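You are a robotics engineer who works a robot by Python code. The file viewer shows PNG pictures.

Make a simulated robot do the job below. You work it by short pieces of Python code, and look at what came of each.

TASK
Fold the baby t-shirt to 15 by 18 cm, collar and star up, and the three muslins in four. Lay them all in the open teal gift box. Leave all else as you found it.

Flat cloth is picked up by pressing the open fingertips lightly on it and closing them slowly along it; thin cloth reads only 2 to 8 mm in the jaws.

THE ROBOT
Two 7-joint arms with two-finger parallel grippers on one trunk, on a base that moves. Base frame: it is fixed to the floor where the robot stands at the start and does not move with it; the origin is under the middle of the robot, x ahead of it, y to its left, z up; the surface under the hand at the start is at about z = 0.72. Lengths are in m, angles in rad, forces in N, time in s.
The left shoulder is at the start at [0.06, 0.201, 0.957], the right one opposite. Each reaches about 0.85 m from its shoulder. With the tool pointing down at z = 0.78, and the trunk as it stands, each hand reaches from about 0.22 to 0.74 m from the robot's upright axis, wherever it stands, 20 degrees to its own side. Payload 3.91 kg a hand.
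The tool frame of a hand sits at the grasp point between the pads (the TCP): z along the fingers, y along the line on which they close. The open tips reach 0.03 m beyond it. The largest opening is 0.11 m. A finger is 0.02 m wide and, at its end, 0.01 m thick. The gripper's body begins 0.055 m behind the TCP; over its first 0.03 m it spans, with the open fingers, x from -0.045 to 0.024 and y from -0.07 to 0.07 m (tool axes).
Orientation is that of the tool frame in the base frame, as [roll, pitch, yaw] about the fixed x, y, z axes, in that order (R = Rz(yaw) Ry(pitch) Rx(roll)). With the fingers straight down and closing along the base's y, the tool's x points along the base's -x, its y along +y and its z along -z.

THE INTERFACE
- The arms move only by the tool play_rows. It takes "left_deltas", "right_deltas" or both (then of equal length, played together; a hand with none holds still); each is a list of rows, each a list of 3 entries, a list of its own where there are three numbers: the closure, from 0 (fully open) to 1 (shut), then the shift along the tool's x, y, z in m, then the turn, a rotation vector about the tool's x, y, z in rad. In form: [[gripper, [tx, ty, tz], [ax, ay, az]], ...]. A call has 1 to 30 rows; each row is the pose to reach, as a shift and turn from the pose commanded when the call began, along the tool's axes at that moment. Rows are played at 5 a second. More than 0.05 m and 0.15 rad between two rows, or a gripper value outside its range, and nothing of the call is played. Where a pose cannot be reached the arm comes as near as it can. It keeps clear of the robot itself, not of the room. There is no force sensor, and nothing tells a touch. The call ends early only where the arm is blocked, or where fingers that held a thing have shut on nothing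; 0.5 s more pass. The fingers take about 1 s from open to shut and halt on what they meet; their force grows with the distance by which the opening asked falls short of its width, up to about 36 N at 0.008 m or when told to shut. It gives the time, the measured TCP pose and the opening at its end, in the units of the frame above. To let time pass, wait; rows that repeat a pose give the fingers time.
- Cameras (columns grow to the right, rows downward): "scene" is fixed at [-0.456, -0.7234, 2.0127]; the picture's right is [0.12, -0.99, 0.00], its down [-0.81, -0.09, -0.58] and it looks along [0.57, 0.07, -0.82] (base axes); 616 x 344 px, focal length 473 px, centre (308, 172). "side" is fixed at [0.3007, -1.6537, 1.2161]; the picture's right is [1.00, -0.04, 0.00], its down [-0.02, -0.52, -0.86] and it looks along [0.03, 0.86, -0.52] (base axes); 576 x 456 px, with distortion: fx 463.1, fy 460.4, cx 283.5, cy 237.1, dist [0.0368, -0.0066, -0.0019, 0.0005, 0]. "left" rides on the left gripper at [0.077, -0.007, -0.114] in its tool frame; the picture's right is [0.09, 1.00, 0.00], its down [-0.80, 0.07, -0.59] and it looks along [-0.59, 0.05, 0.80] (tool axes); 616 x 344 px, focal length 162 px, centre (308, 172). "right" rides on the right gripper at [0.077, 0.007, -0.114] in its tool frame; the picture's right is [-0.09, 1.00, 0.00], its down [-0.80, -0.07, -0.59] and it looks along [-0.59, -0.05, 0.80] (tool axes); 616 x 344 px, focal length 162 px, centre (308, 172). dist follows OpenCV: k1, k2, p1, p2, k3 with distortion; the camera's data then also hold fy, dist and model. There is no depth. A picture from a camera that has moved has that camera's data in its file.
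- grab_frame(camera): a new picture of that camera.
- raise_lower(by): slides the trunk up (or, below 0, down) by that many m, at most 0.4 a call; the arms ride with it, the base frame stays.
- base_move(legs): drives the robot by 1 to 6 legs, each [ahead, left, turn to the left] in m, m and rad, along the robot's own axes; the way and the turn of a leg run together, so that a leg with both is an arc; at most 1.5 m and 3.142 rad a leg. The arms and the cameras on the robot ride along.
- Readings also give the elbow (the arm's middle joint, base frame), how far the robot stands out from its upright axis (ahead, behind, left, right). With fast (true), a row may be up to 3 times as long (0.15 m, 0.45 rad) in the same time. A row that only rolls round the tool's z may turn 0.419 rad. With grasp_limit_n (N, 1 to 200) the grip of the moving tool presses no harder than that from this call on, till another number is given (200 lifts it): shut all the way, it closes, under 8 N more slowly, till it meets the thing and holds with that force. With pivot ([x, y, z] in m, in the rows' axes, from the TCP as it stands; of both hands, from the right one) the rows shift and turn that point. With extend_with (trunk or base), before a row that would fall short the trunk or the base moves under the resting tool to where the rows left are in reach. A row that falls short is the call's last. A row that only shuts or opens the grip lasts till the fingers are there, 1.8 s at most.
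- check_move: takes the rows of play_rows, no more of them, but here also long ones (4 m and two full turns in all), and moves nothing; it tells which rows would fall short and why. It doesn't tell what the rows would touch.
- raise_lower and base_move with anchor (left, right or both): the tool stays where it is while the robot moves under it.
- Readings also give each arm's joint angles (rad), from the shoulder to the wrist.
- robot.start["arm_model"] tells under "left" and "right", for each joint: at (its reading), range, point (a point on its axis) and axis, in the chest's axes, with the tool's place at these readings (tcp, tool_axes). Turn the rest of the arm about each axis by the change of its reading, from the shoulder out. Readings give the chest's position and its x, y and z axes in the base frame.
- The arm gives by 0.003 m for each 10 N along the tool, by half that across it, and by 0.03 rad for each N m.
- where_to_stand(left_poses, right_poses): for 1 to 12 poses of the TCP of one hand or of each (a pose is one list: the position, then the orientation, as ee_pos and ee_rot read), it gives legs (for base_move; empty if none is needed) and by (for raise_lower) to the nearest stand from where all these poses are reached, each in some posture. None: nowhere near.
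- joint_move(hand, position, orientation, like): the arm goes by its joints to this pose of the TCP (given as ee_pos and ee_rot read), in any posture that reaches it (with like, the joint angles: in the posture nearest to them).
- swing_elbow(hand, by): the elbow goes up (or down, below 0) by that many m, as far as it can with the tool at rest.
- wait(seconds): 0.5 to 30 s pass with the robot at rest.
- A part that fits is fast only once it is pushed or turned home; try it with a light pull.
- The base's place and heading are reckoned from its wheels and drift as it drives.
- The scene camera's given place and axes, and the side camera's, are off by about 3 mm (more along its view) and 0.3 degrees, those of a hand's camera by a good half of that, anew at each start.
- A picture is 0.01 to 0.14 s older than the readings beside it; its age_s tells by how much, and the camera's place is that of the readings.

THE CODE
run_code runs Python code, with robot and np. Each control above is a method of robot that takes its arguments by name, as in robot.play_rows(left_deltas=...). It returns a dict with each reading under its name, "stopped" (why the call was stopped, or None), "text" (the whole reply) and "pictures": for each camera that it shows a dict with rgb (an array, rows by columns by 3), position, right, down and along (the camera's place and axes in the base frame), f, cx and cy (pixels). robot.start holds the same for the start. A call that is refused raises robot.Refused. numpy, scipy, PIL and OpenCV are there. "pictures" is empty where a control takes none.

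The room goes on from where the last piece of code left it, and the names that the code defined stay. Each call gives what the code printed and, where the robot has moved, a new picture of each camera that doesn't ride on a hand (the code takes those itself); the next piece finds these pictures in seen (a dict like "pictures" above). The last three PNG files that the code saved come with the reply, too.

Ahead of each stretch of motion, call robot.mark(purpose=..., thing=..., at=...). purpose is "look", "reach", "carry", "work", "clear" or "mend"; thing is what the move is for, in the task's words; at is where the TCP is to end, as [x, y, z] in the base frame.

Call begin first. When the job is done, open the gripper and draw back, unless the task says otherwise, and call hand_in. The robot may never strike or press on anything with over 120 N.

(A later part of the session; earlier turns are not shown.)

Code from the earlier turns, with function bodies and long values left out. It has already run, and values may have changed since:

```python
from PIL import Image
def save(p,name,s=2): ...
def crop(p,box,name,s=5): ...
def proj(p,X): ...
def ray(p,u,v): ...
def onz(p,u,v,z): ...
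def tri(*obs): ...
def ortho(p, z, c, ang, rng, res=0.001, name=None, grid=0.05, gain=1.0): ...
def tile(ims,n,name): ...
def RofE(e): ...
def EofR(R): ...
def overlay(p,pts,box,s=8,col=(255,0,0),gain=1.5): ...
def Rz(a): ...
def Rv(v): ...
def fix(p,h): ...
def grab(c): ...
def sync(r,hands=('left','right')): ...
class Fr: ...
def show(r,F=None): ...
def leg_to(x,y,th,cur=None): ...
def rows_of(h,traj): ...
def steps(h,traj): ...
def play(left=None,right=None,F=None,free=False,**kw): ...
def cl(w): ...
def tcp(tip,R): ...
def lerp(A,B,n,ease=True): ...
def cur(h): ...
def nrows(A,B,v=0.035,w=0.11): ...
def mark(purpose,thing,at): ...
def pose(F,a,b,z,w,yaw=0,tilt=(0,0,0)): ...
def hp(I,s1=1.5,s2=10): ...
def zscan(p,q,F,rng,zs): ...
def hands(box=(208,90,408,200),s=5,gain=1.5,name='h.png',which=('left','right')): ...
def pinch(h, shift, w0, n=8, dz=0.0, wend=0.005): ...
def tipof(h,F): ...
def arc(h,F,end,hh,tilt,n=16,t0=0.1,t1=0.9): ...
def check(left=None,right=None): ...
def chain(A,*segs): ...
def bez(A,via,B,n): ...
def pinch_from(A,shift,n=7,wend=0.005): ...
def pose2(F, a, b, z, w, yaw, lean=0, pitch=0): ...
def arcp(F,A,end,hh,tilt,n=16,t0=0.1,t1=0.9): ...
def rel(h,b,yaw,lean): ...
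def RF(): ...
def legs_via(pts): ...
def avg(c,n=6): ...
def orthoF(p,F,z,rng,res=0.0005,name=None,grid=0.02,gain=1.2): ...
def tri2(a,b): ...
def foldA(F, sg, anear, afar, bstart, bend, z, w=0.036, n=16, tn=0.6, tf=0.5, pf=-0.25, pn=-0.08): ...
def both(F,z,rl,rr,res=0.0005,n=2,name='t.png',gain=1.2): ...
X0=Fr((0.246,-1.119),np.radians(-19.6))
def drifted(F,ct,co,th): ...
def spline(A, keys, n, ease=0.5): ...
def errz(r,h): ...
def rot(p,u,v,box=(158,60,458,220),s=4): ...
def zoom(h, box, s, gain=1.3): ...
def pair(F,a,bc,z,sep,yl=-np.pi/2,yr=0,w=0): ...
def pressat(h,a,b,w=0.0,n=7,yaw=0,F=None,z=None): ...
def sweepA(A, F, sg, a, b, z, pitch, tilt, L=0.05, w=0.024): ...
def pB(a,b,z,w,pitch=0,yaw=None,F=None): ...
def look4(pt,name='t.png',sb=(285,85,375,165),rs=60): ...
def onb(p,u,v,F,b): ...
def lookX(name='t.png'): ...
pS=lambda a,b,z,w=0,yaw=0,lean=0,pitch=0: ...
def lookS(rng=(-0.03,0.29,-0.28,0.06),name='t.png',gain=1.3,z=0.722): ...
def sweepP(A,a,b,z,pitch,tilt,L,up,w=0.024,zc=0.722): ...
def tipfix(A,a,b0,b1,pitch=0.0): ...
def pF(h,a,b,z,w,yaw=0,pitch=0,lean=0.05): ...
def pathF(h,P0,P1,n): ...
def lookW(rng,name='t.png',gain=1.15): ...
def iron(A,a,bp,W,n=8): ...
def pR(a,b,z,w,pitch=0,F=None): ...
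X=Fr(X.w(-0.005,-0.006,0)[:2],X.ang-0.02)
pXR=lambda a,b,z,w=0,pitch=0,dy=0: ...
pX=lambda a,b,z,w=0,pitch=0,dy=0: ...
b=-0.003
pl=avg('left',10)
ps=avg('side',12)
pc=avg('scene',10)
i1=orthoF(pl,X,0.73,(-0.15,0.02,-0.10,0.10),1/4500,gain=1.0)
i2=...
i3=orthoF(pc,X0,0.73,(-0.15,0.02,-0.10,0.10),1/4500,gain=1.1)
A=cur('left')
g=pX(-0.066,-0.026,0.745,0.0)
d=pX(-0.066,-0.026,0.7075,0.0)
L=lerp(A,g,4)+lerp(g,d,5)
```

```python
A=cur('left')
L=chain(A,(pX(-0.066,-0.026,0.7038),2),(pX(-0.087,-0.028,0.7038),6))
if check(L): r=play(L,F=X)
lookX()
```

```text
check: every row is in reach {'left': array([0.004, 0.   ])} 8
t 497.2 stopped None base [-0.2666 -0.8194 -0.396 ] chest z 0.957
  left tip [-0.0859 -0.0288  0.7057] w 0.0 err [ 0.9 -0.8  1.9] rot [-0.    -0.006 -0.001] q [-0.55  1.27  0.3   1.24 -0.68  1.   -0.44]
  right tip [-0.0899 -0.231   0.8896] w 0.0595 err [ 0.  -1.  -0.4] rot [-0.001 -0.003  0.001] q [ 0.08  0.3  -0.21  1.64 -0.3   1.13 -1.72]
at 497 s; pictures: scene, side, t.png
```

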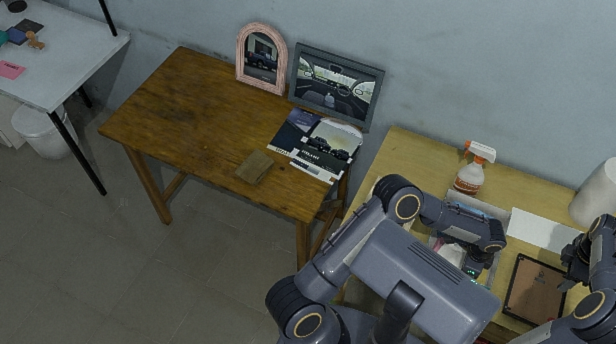

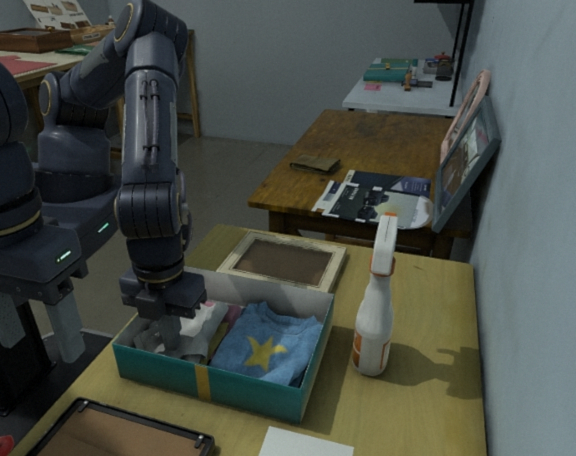

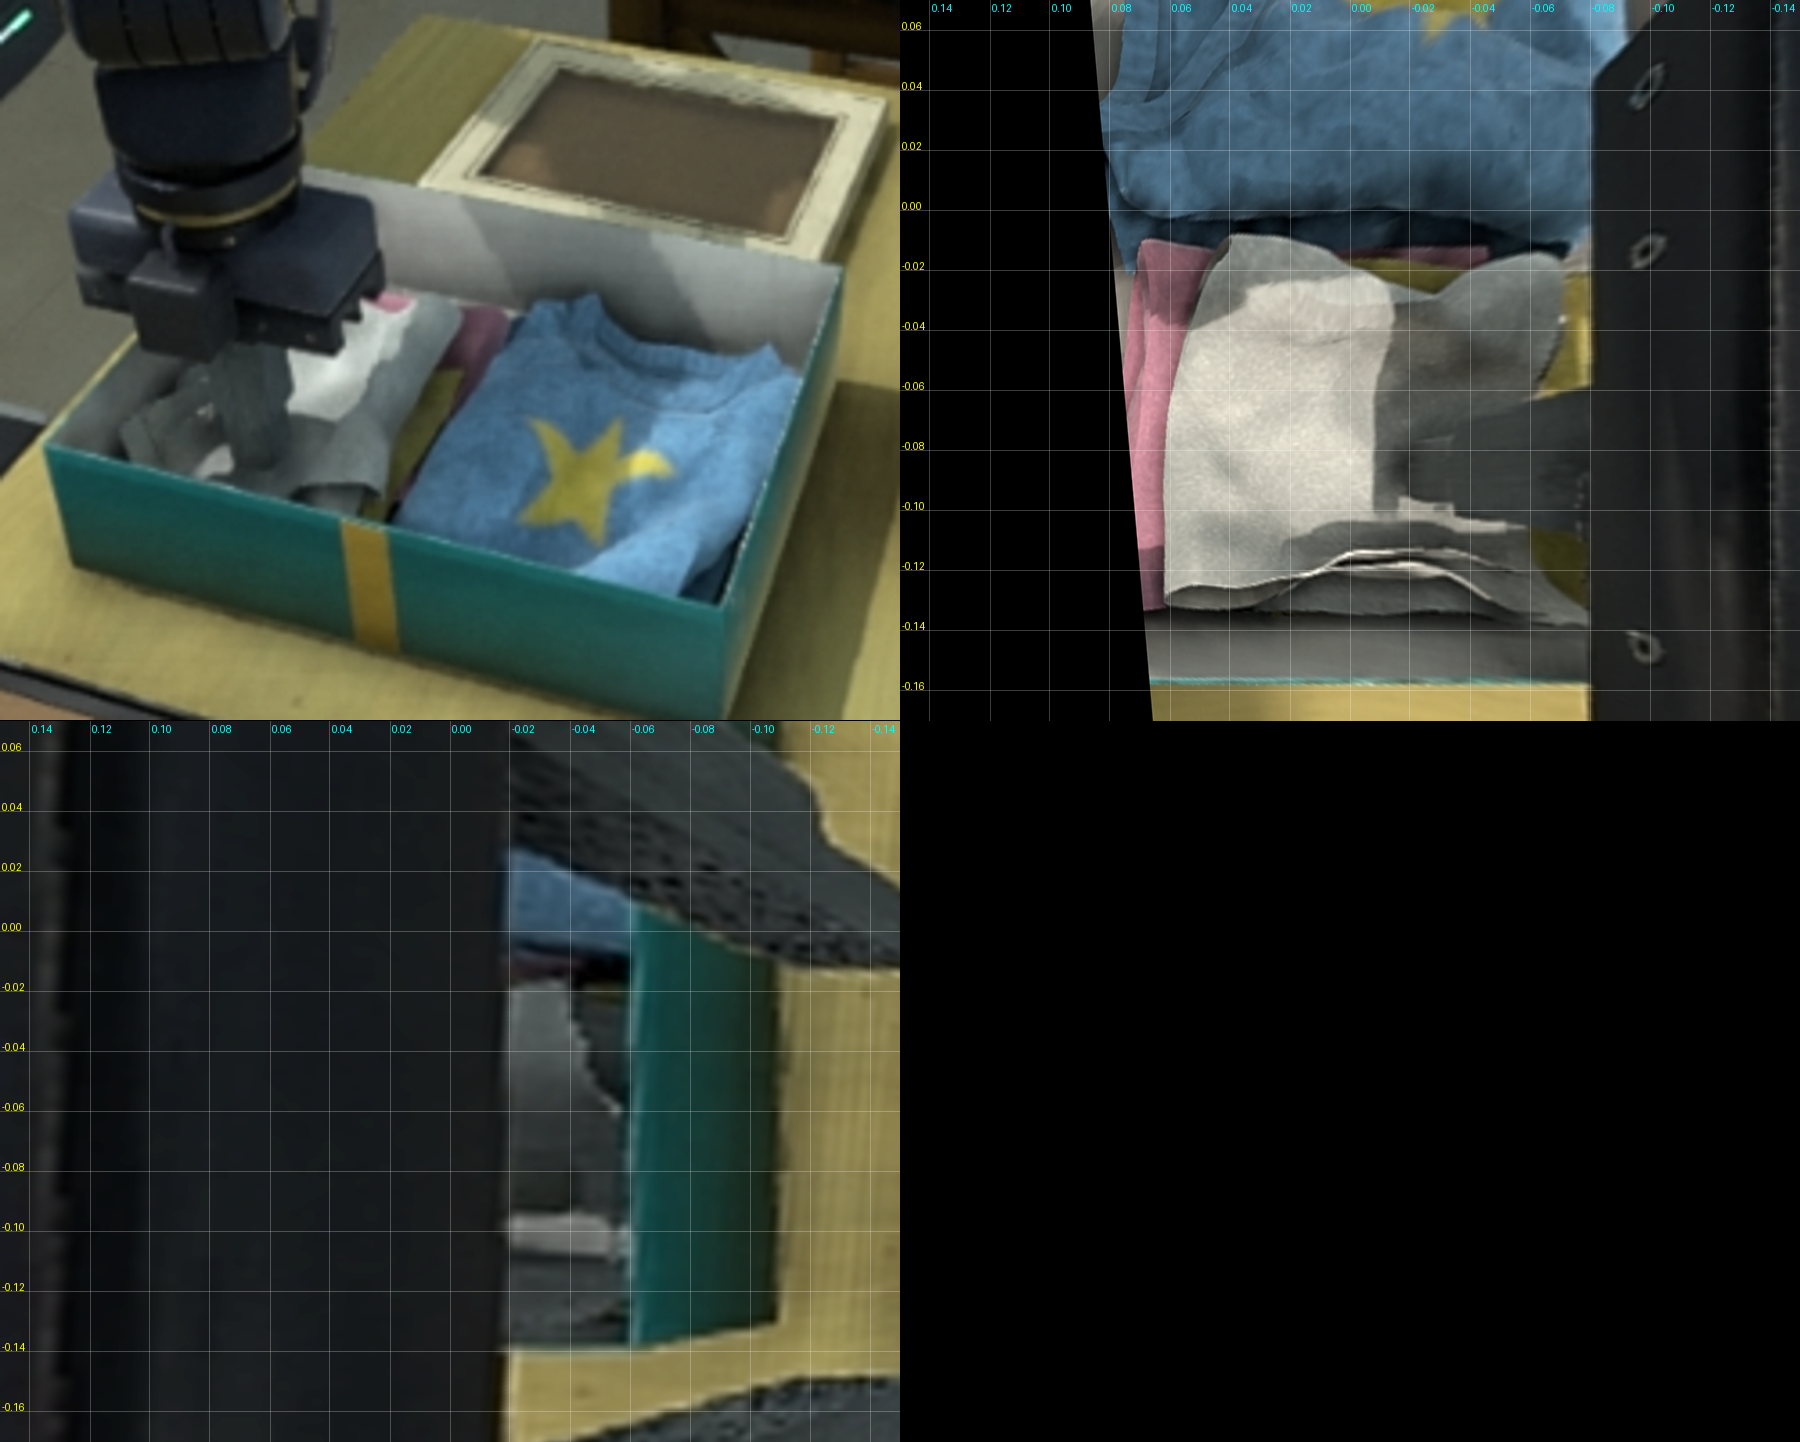

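```python
mark('clear','white muslin',X.w(-0.055,0.02,0.82))
A=cur('left')
g=pX(-0.055,0.02,0.79,0.03)
L=bez(A,[A[0]+[0,0,0.07]],g,7); L=[(p,R_,1.0 if i<3 else c) for i,(p,R_,c) in enumerate(L)]
if check(L): r=play(L,F=X)
pl=avg('left',6); ps=avg('side',8)
i1=orthoF(pl,X,0.73,(-0.15,0.02,-0.10,0.10),1/4500,gain=1.0)
i2=Image.fromarray(np.clip(ps['rgb']*1.5,0,255).astype(np.uint8)).crop((110,270,260,385)).resize((1050,805),Image.BICUBIC)
tile([i1,i2],2,'t.png')
```

```text
check: every row is in reach {'left': array([0.019, 0.   ])} 7
t 499.1 stopped None base [-0.2666 -0.8194 -0.396 ] chest z 0.956
  left tip [-0.0548  0.0197  0.7906] w 0.03 err [ 0.2 -0.4  0.6] rot [ 0.002 -0.001 -0.002] q [-0.46  1.08  0.35  1.25 -0.65  1.16 -0.56]
  right tip [-0.0898 -0.231   0.8896] w 0.0595 err [ 0.1 -1.  -0.4] rot [-0.001 -0.003  0.001] q [ 0.08  0.3  -0.21  1.64 -0.3   1.13 -1.72]
at 499 s; pictures: scene, side
```

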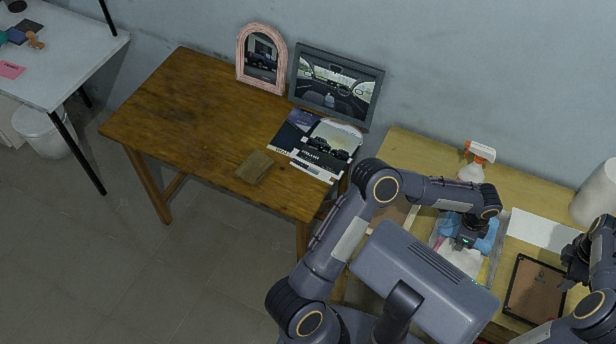

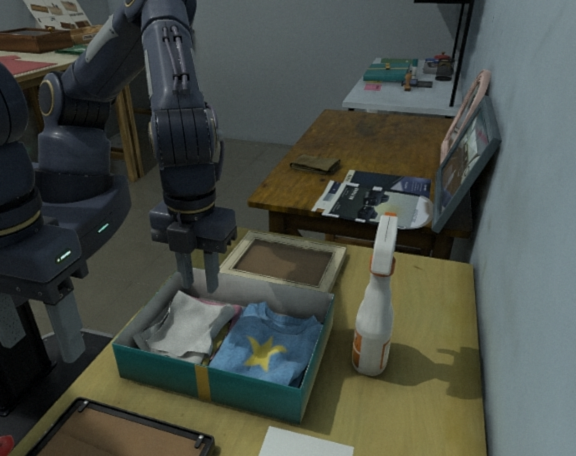

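View /workdir/runs/start0/t.png

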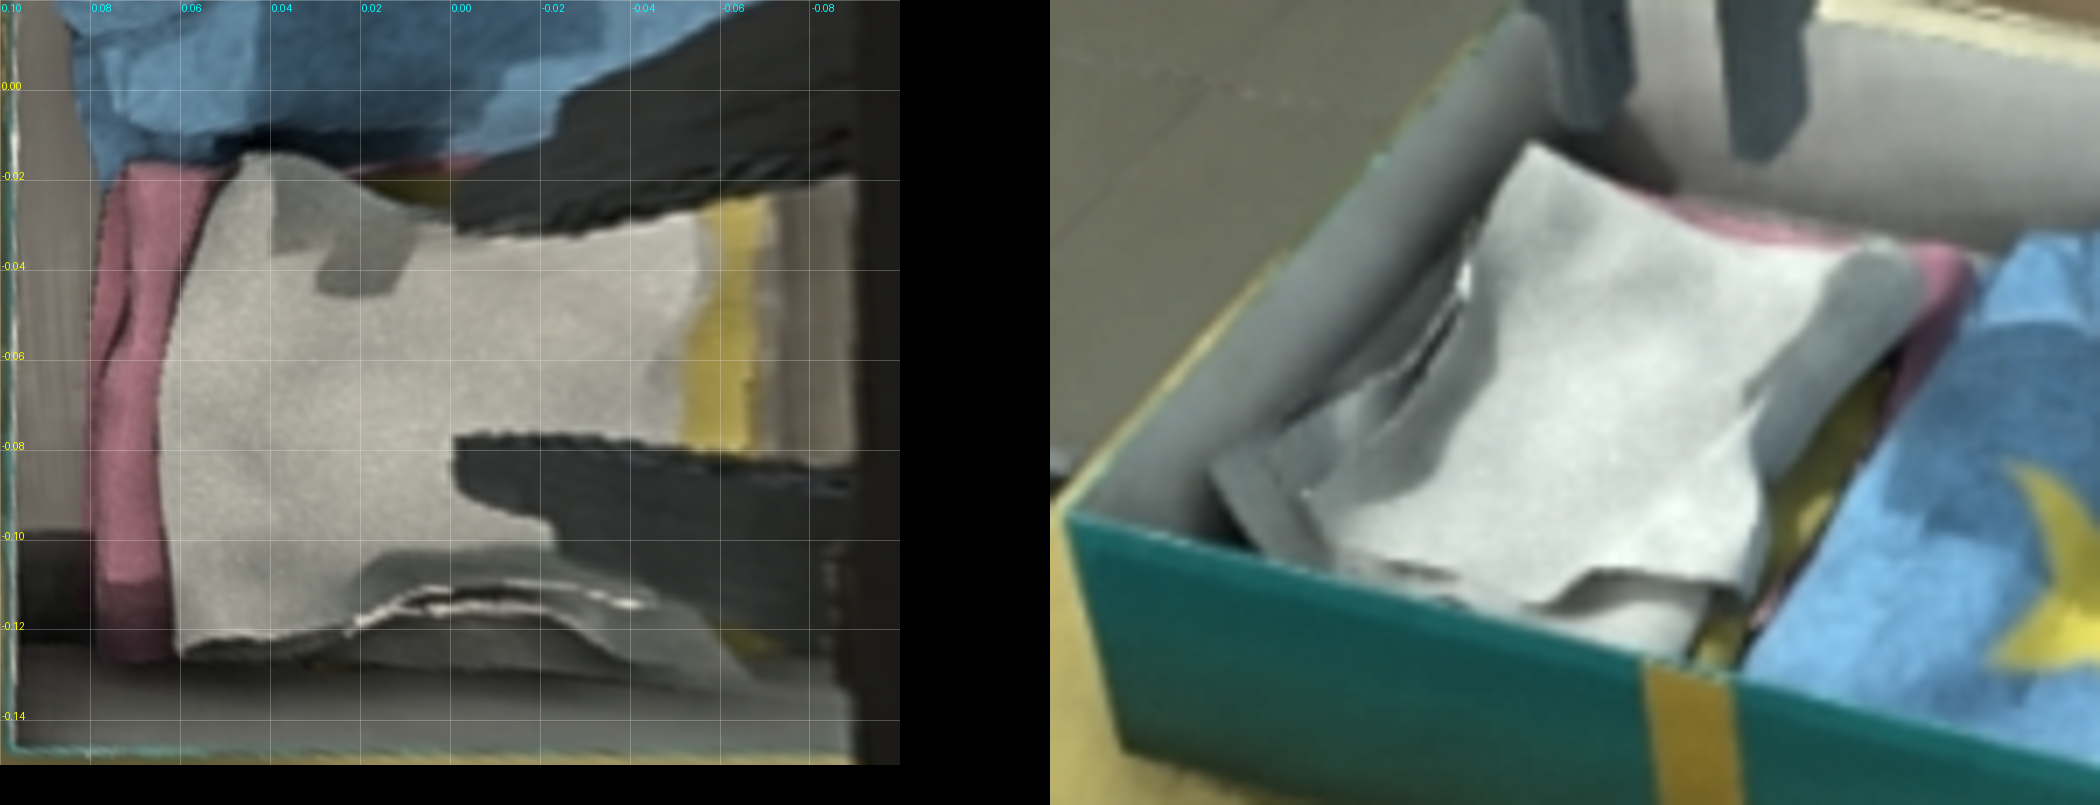

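```python
ps=avg('side',4); pl=avg('left',4); pr=avg('right',4); pc=avg('scene',4)
crop(ps,(100,240,350,430),'a_side.png',6)
crop(pl,(0,0,616,344),'a_left.png',3)
crop(pr,(0,0,616,344),'a_right.png',3)
```

```text
at 499 s; pictures: a_side.png, a_left.png, a_right.png
```

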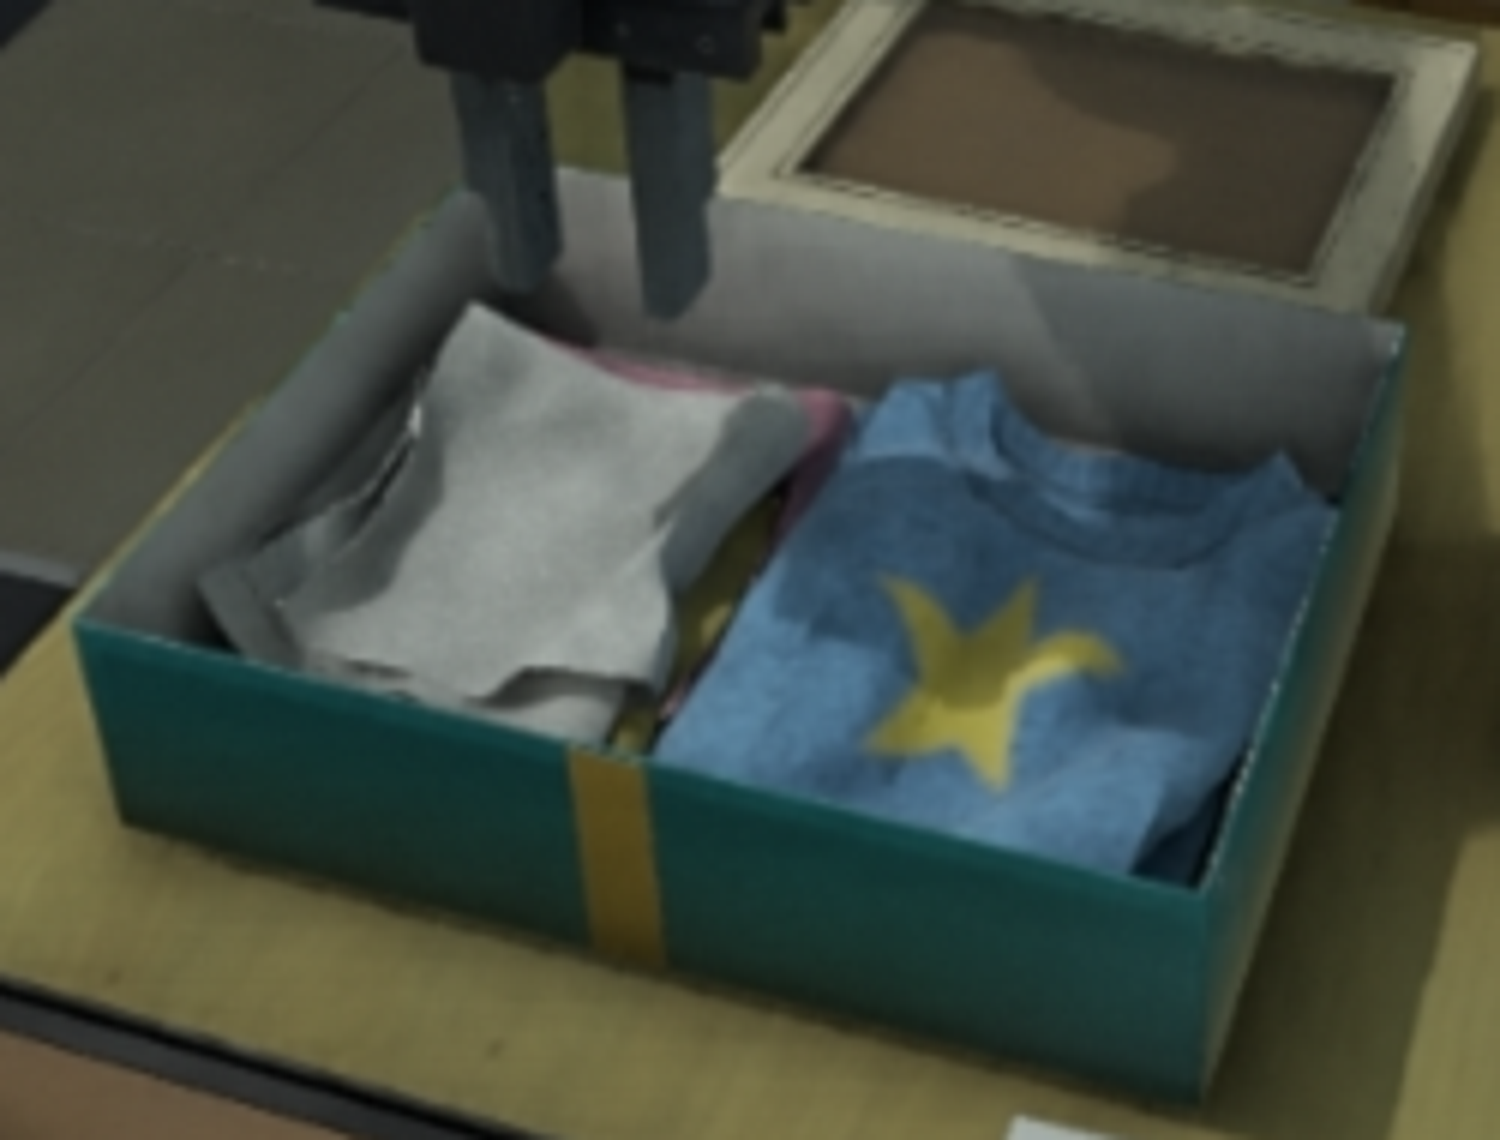

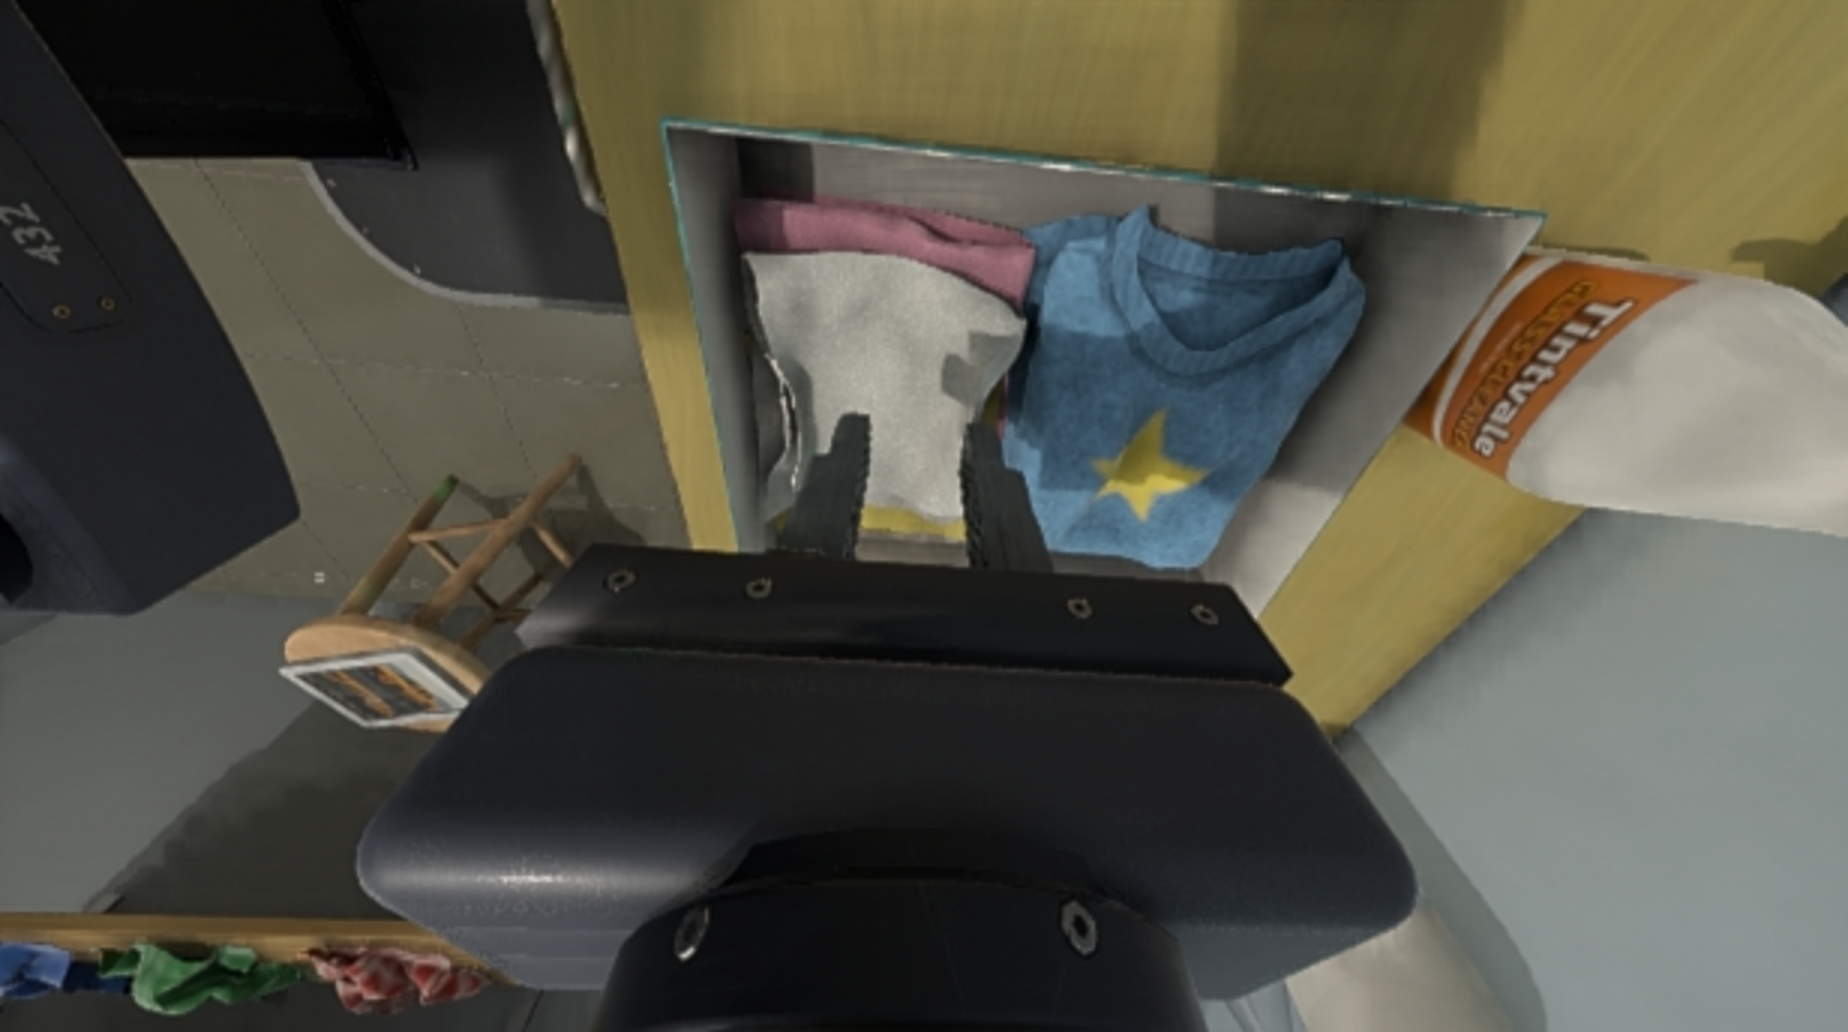

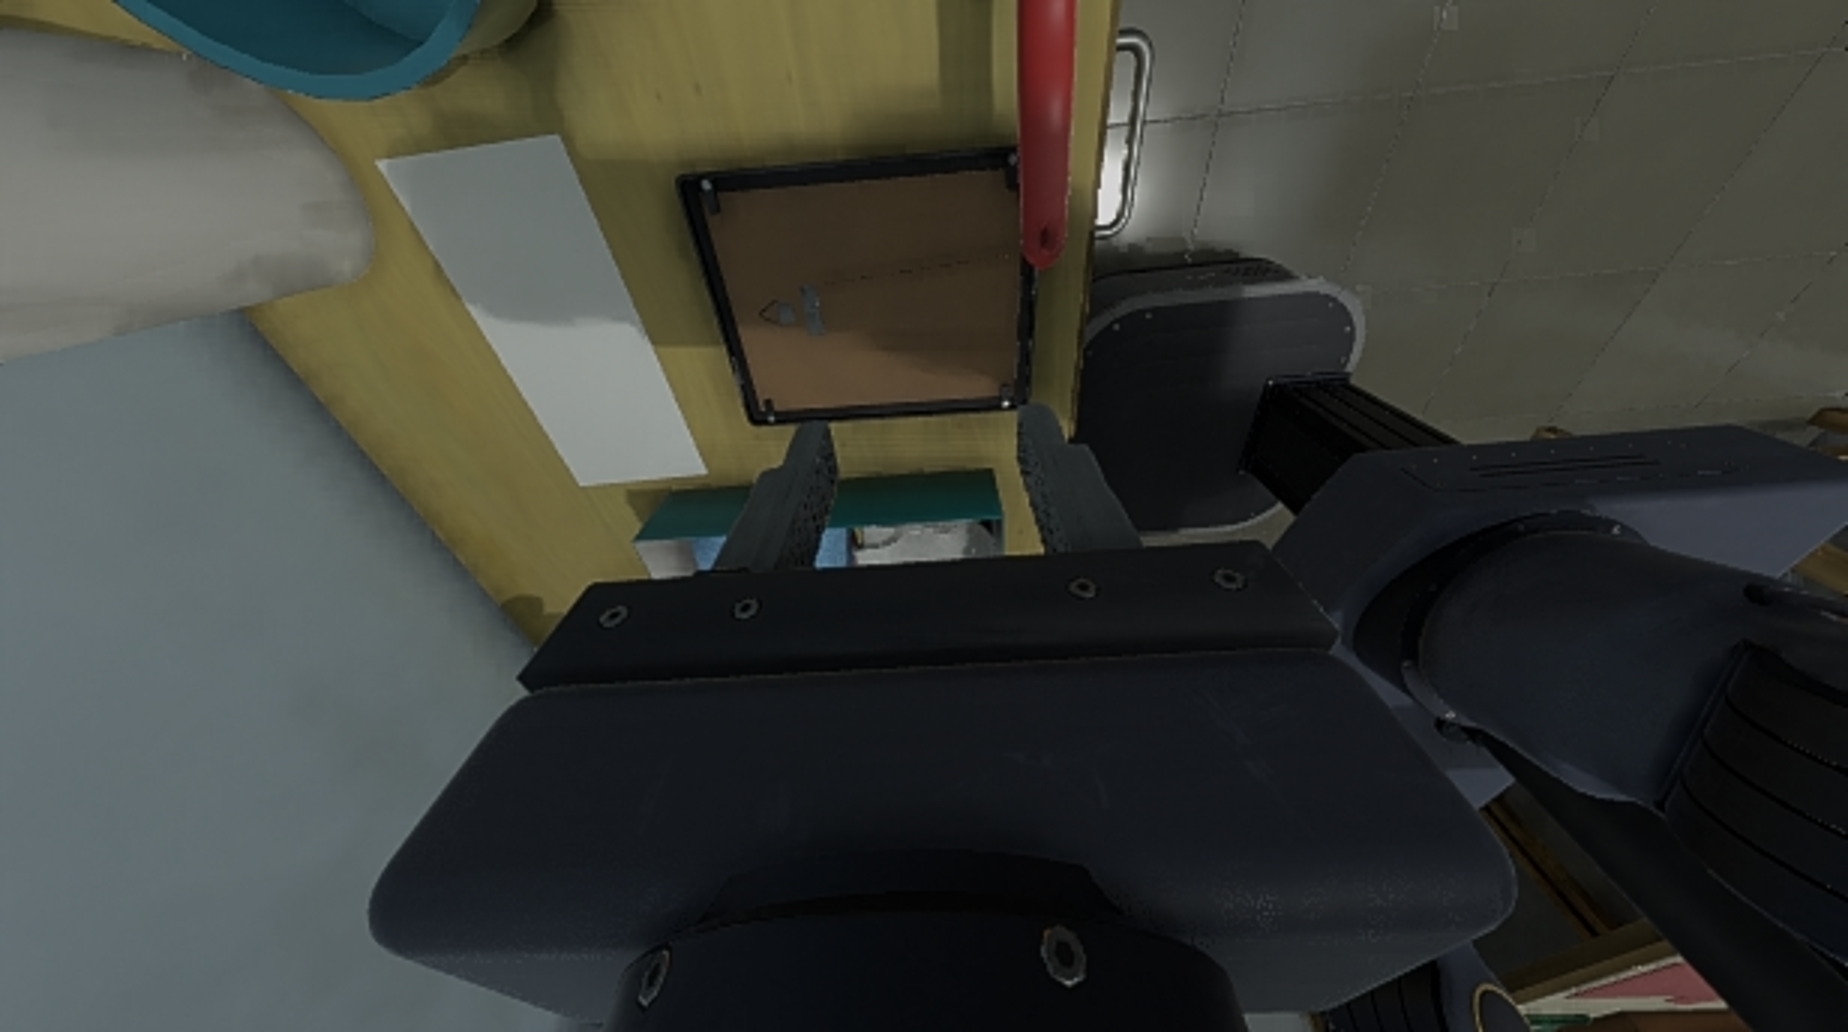

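```python
import cv2
print(X.c,X.ang,X0.c,X0.ang, [k for k in ps.keys()])
def rayF(p,u,v,F):
    if 'dist' in p and p['dist'] is not None:
        K=np.array([[p['f'],0,p['cx']],[0,p.get('fy',p['f']),p['cy']],[0,0,1.]])
        x,y=cv2.undistortPoints(np.array([[[u,v]]],float),K,np.array(p['dist'],float))[0,0]
    else: x,y=(u-p['cx'])/p['f'],(v-p['cy'])/p['f']
    d=np.array(p['right'])*x+np.array(p['down'])*y+np.array(p['along']); o=np.array(p['position'],float)
    c,s=np.cos(F.ang),np.sin(F.ang); Rm=np.array([[c,s,0],[-s,c,0],[0,0,1]])
    return Rm@(o-np.r_[F.c[:2],0]),Rm@d/np.linalg.norm(d)
def tri2(*rs):
    A=np.zeros((3,3));b=np.zeros(3)
    for o,d in rs:
        M=np.eye(3)-np.outer(d,d);A+=M;b+=M@o
    x=np.linalg.solve(A,b); return x.round(4),[round(float(np.linalg.norm(np.cross(x-o,d))),4) for o,d in rs]
S=lambda u,v:rayF(ps,100+u/6-0.5,240+v/6-0.5,X0)
Lc=lambda u,v:rayF(pl,u/3-0.5,v/3-0.5,X)
for n,s,l in [('rim near-left',(470,172),(665,122)),('rim far-left',(1402,325),(1545,215)),('white near-left',(475,303),(745,255)),('white far-left',(785,392),(1025,320)),('pink far-left',(845,398),(1033,240)),('star tip top',(1035,575),(1163,408)),('collar near',(990,372),(1145,207)),('collar far',(1282,452),(1340,240)),('white near mid',(415,420),(778,368))]:
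    print(n,tri2(S(*s),Lc(*l)))
```

```text
[ 0.17555702 -1.14932073] -0.4074630939427412 [ 0.246 -1.119] -0.3420845333908886 ['position', 'right', 'down', 'along', 'f', 'cx', 'cy', 'fy', 'dist', 'model', 'age_s', 'rgb', 'raw', 'h']
rim near-left (array([-0.1419,  0.0969,  0.7493]), [0.0035, 0.0035])
rim far-left (array([0.1318, 0.0972, 0.7585]), [0.0008, 0.0008])
white near-left (array([-0.1257,  0.0609,  0.7322]), [0.0011, 0.0011])
white far-left (array([-0.021 ,  0.0465,  0.738 ]), [0.0042, 0.0042])
pink far-left (array([-0.0175,  0.0723,  0.7161]), [0.0022, 0.0022])
star tip top (array([0.0572, 0.0118, 0.7239]), [0.0004, 0.0004])
collar near (array([0.0201, 0.0871, 0.7235]), [0.0019, 0.0019])
collar far (array([0.1036, 0.0835, 0.7179]), [0.0003, 0.0003])
white near mid (array([-0.1197,  0.0163,  0.7263]), [0.0017, 0.0017])
at 499 s; pictures: none, as the robot has not moved
```

```python
A=cur('left')
P1=pX(-0.072,0.026,0.752,0.05); P2=pX(-0.072,0.026,0.709,0.05); P3=pX(-0.072,0.026,0.80,0.05)
L=spline(A,[P1,P2],9)+[P2]
if check(L):
    mark('work','white muslin: pat the fold flat',P2[0]); play(L,F=X)
    p_=avg('side',3); crop(p_,(100,240,350,430),'a_side0.png',5)
    mark('clear','white muslin',P3[0]); play(lerp(P2,P3,6),F=X)
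    ps=avg('side',4); pl=avg('left',4)
    crop(ps,(100,240,350,430),'a_side.png',5)
    crop(pl,(200,20,520,220),'a_left.png',5)
```

```text
check: every row is in reach {'left': array([0.012, 0.   ])} 10
t 501.4 stopped None base [-0.2666 -0.8194 -0.396 ] chest z 0.956
  left tip [-0.0719  0.0255  0.7095] w 0.05 err [ 0.1 -0.7  0.5] rot [ 0.005 -0.001 -0.004] q [-0.44  1.18  0.29  1.36 -0.7   0.97 -0.49]
  right tip [-0.0898 -0.231   0.8896] w 0.0595 err [ 0.1 -1.  -0.4] rot [-0.001 -0.003  0.001] q [ 0.08  0.3  -0.21  1.64 -0.3   1.13 -1.72]
t 503.7 stopped None base [-0.2666 -0.8194 -0.396 ] chest z 0.956
  left tip [-0.072   0.026   0.7993] w 0.05 err [ 0.  -0.2 -0.7] rot [ 0.005 -0.001 -0.004] q [-0.47  1.03  0.34  1.33 -0.63  1.14 -0.54]
  right tip [-0.0898 -0.231   0.8896] w 0.0595 err [ 0.1 -1.  -0.4] rot [-0.001 -0.003  0.001] q [ 0.08  0.3  -0.21  1.64 -0.3   1.13 -1.72]
at 504 s; pictures: scene, side, a_side0.png, a_side.png, a_left.png
```

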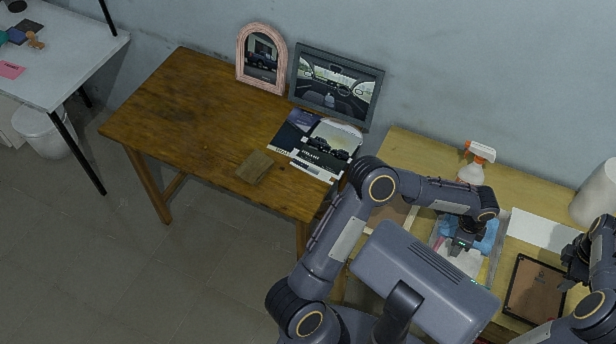

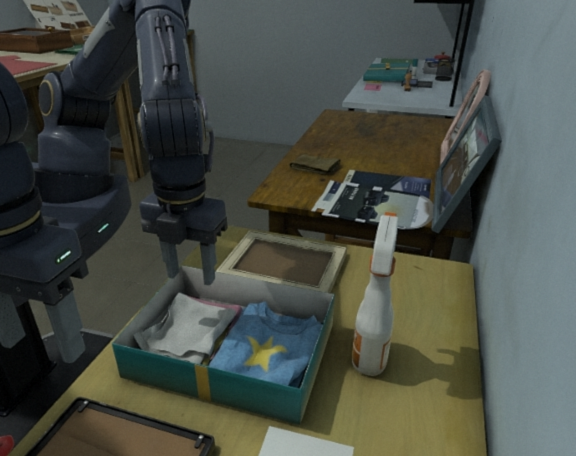

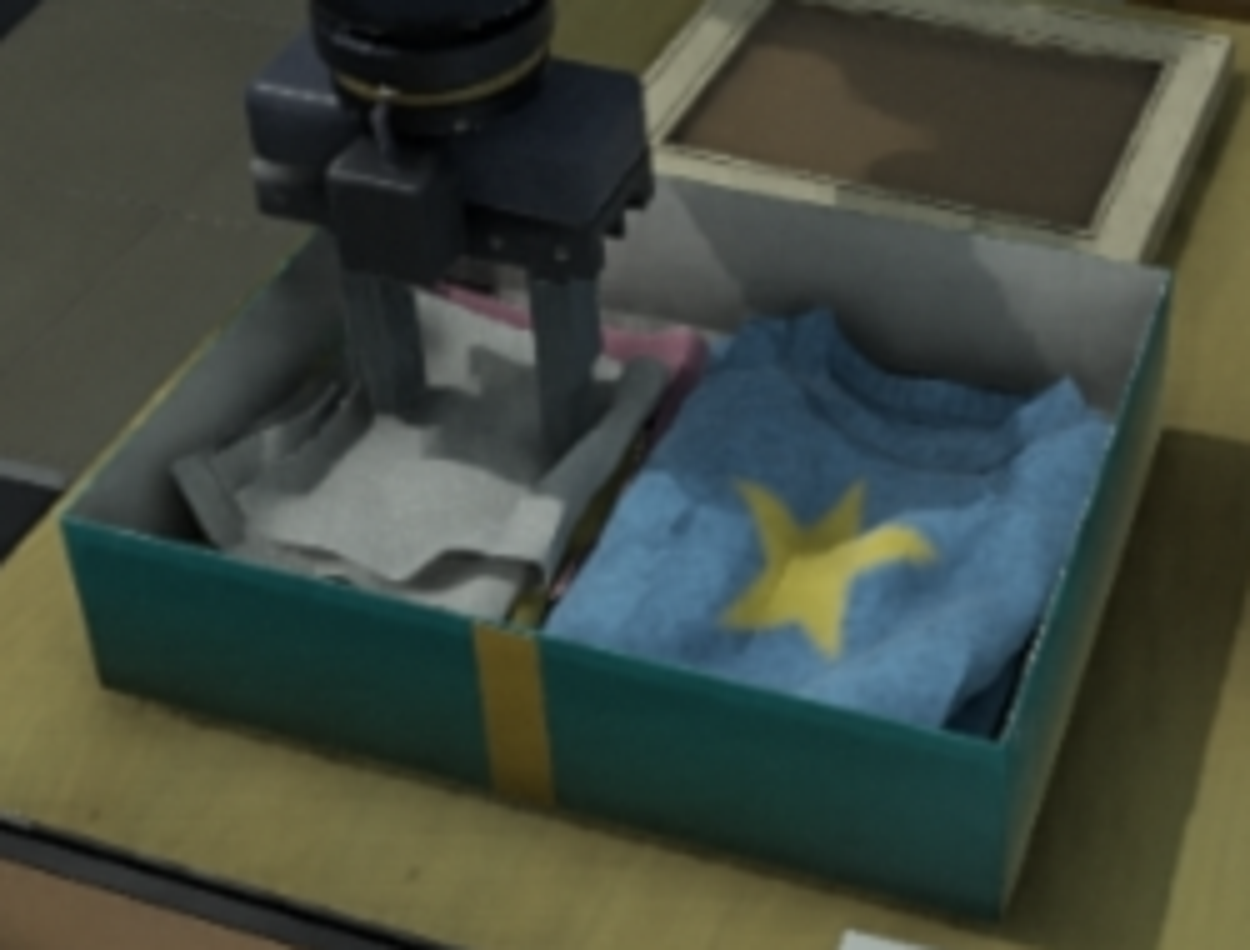

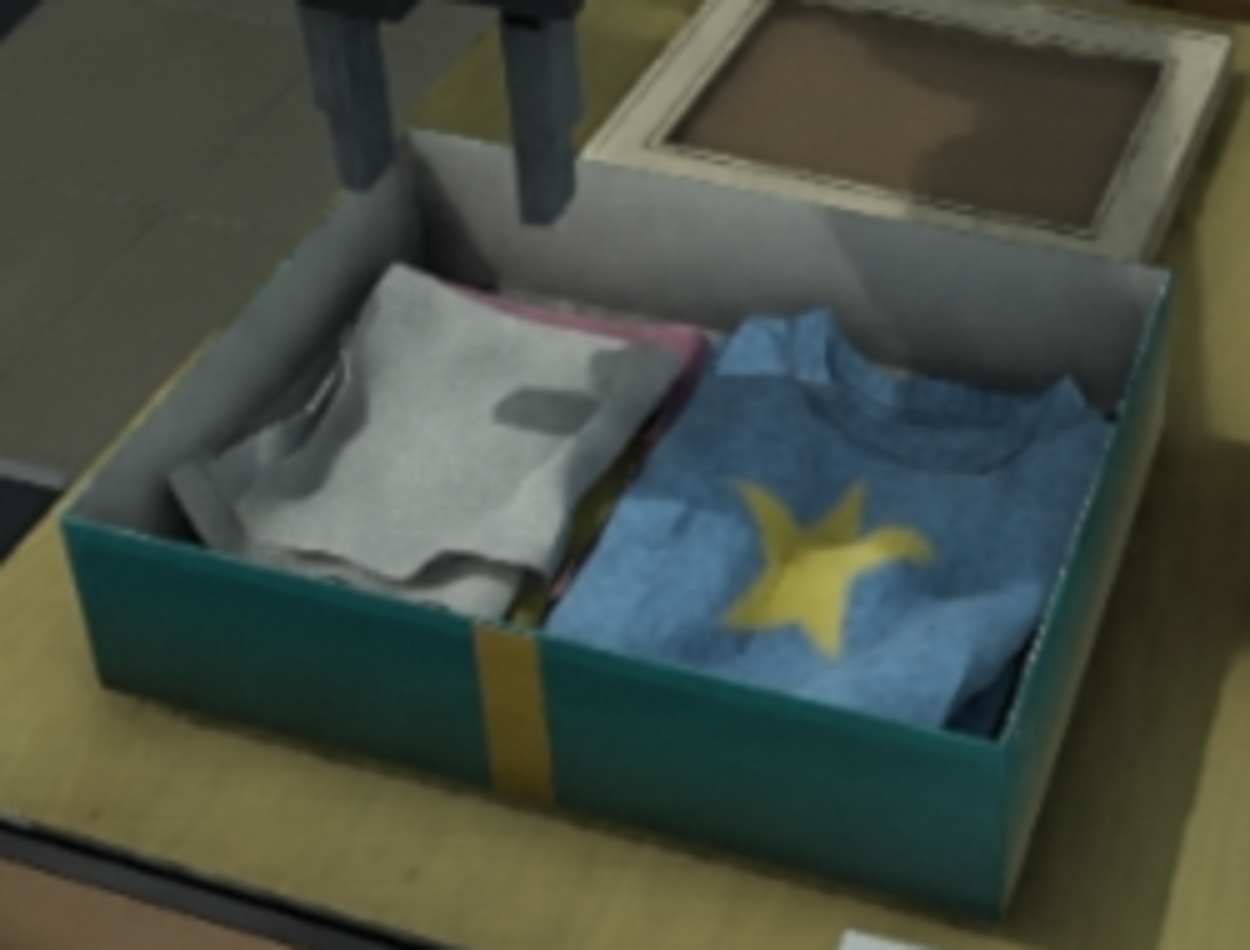

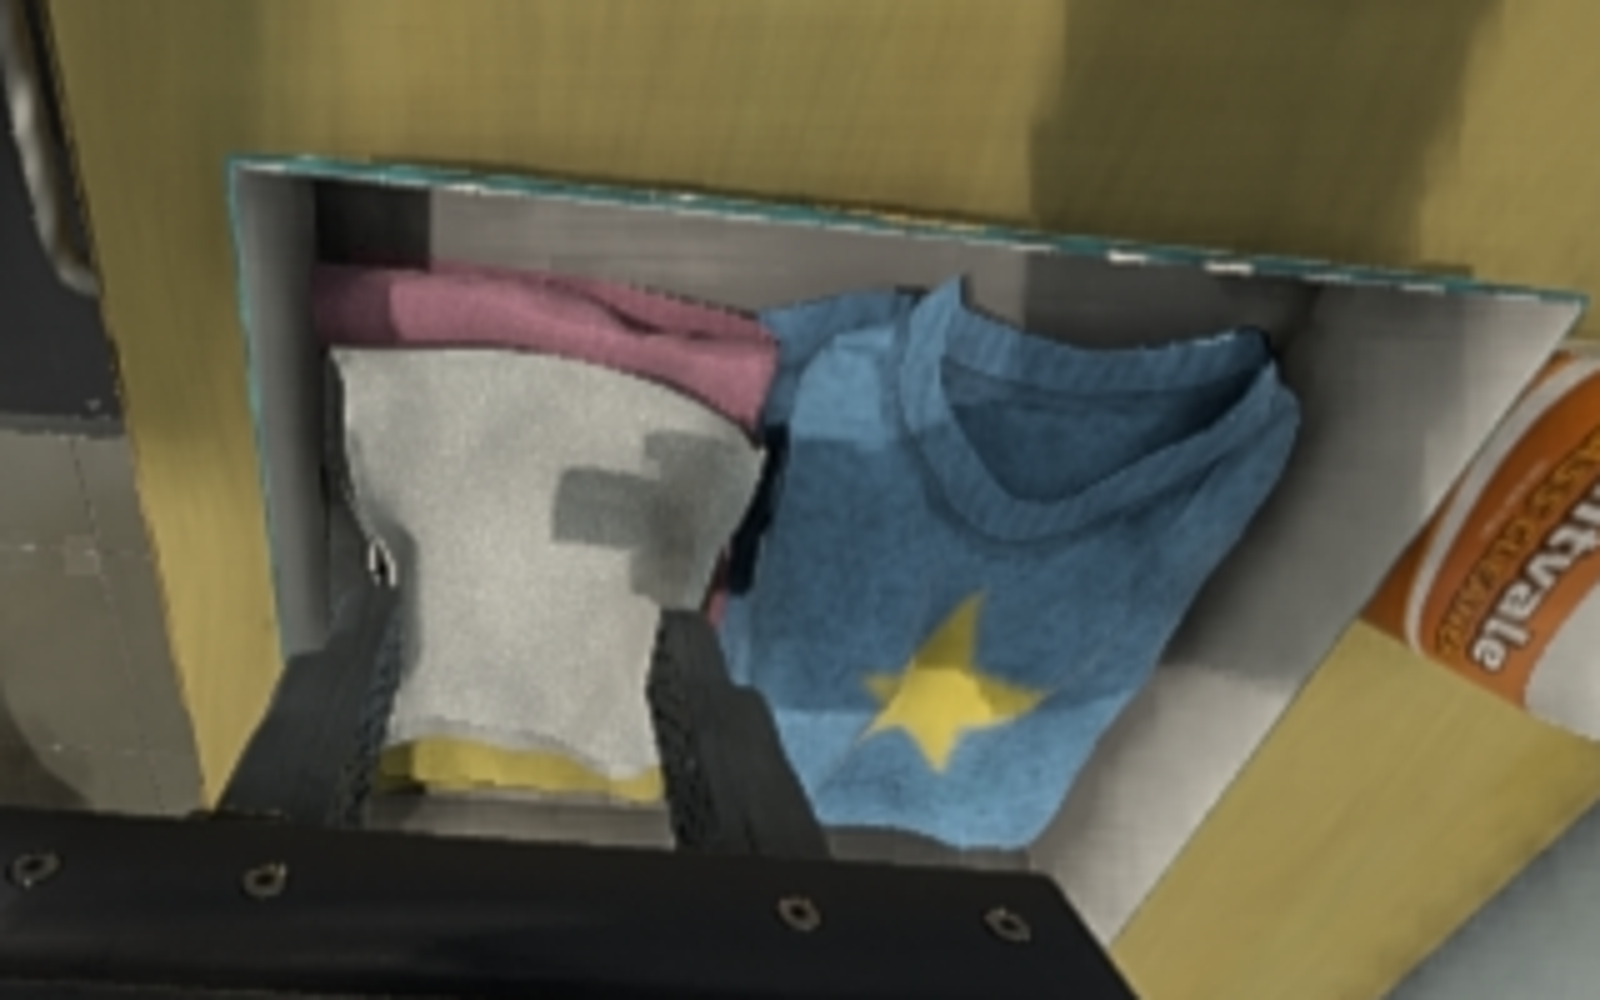

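```python
A=cur('left'); B=cur('right')
PL=pX(-0.15,0.11,0.93,0.11); PR=pXR(-0.13,-0.231,0.93,0.11)
print(PL[2],PR[2])
L=bez(A,[pX(-0.072,0.026,0.90)[0]],PL,10); R=lerp(B,PR,10)
if check(L,R):
    mark('clear','gift box with the shirt and muslins',PL[0]); play(L,R,F=X)
    ps=avg('side',4); pl=avg('left',6); pc=avg('scene',6)
    crop(ps,(100,240,350,430),'a_side.png',5)
    orthoF(pl,X,0.712,(-0.16,0.16,-0.13,0.13),1/3500,'a_left.png',gain=1.2)
    crop(pc,(400,170,540,310),'a_scene.png',7)
```

```text
0.0 0.0
check: every row is in reach {'left': array([0.023, 0.   ]), 'right': array([0.007, 0.   ])} 10
t 506.2 stopped None base [-0.2666 -0.8194 -0.396 ] chest z 0.956
  left tip [-0.1496  0.11    0.9296] w 0.11 err [ 0.2 -0.  -0.4] rot [-0.    -0.006  0.001] q [-0.39  0.56  0.46  1.64 -0.5   1.3  -0.55]
  right tip [-0.1298 -0.2318  0.9294] w 0.11 err [ 0.  -0.8 -0.6] rot [-0.003 -0.003  0.001] q [ 0.05  0.14 -0.2   1.7  -0.33  1.23 -1.71]
at 506 s; pictures: scene, side, a_side.png, a_left.png, a_scene.png
```

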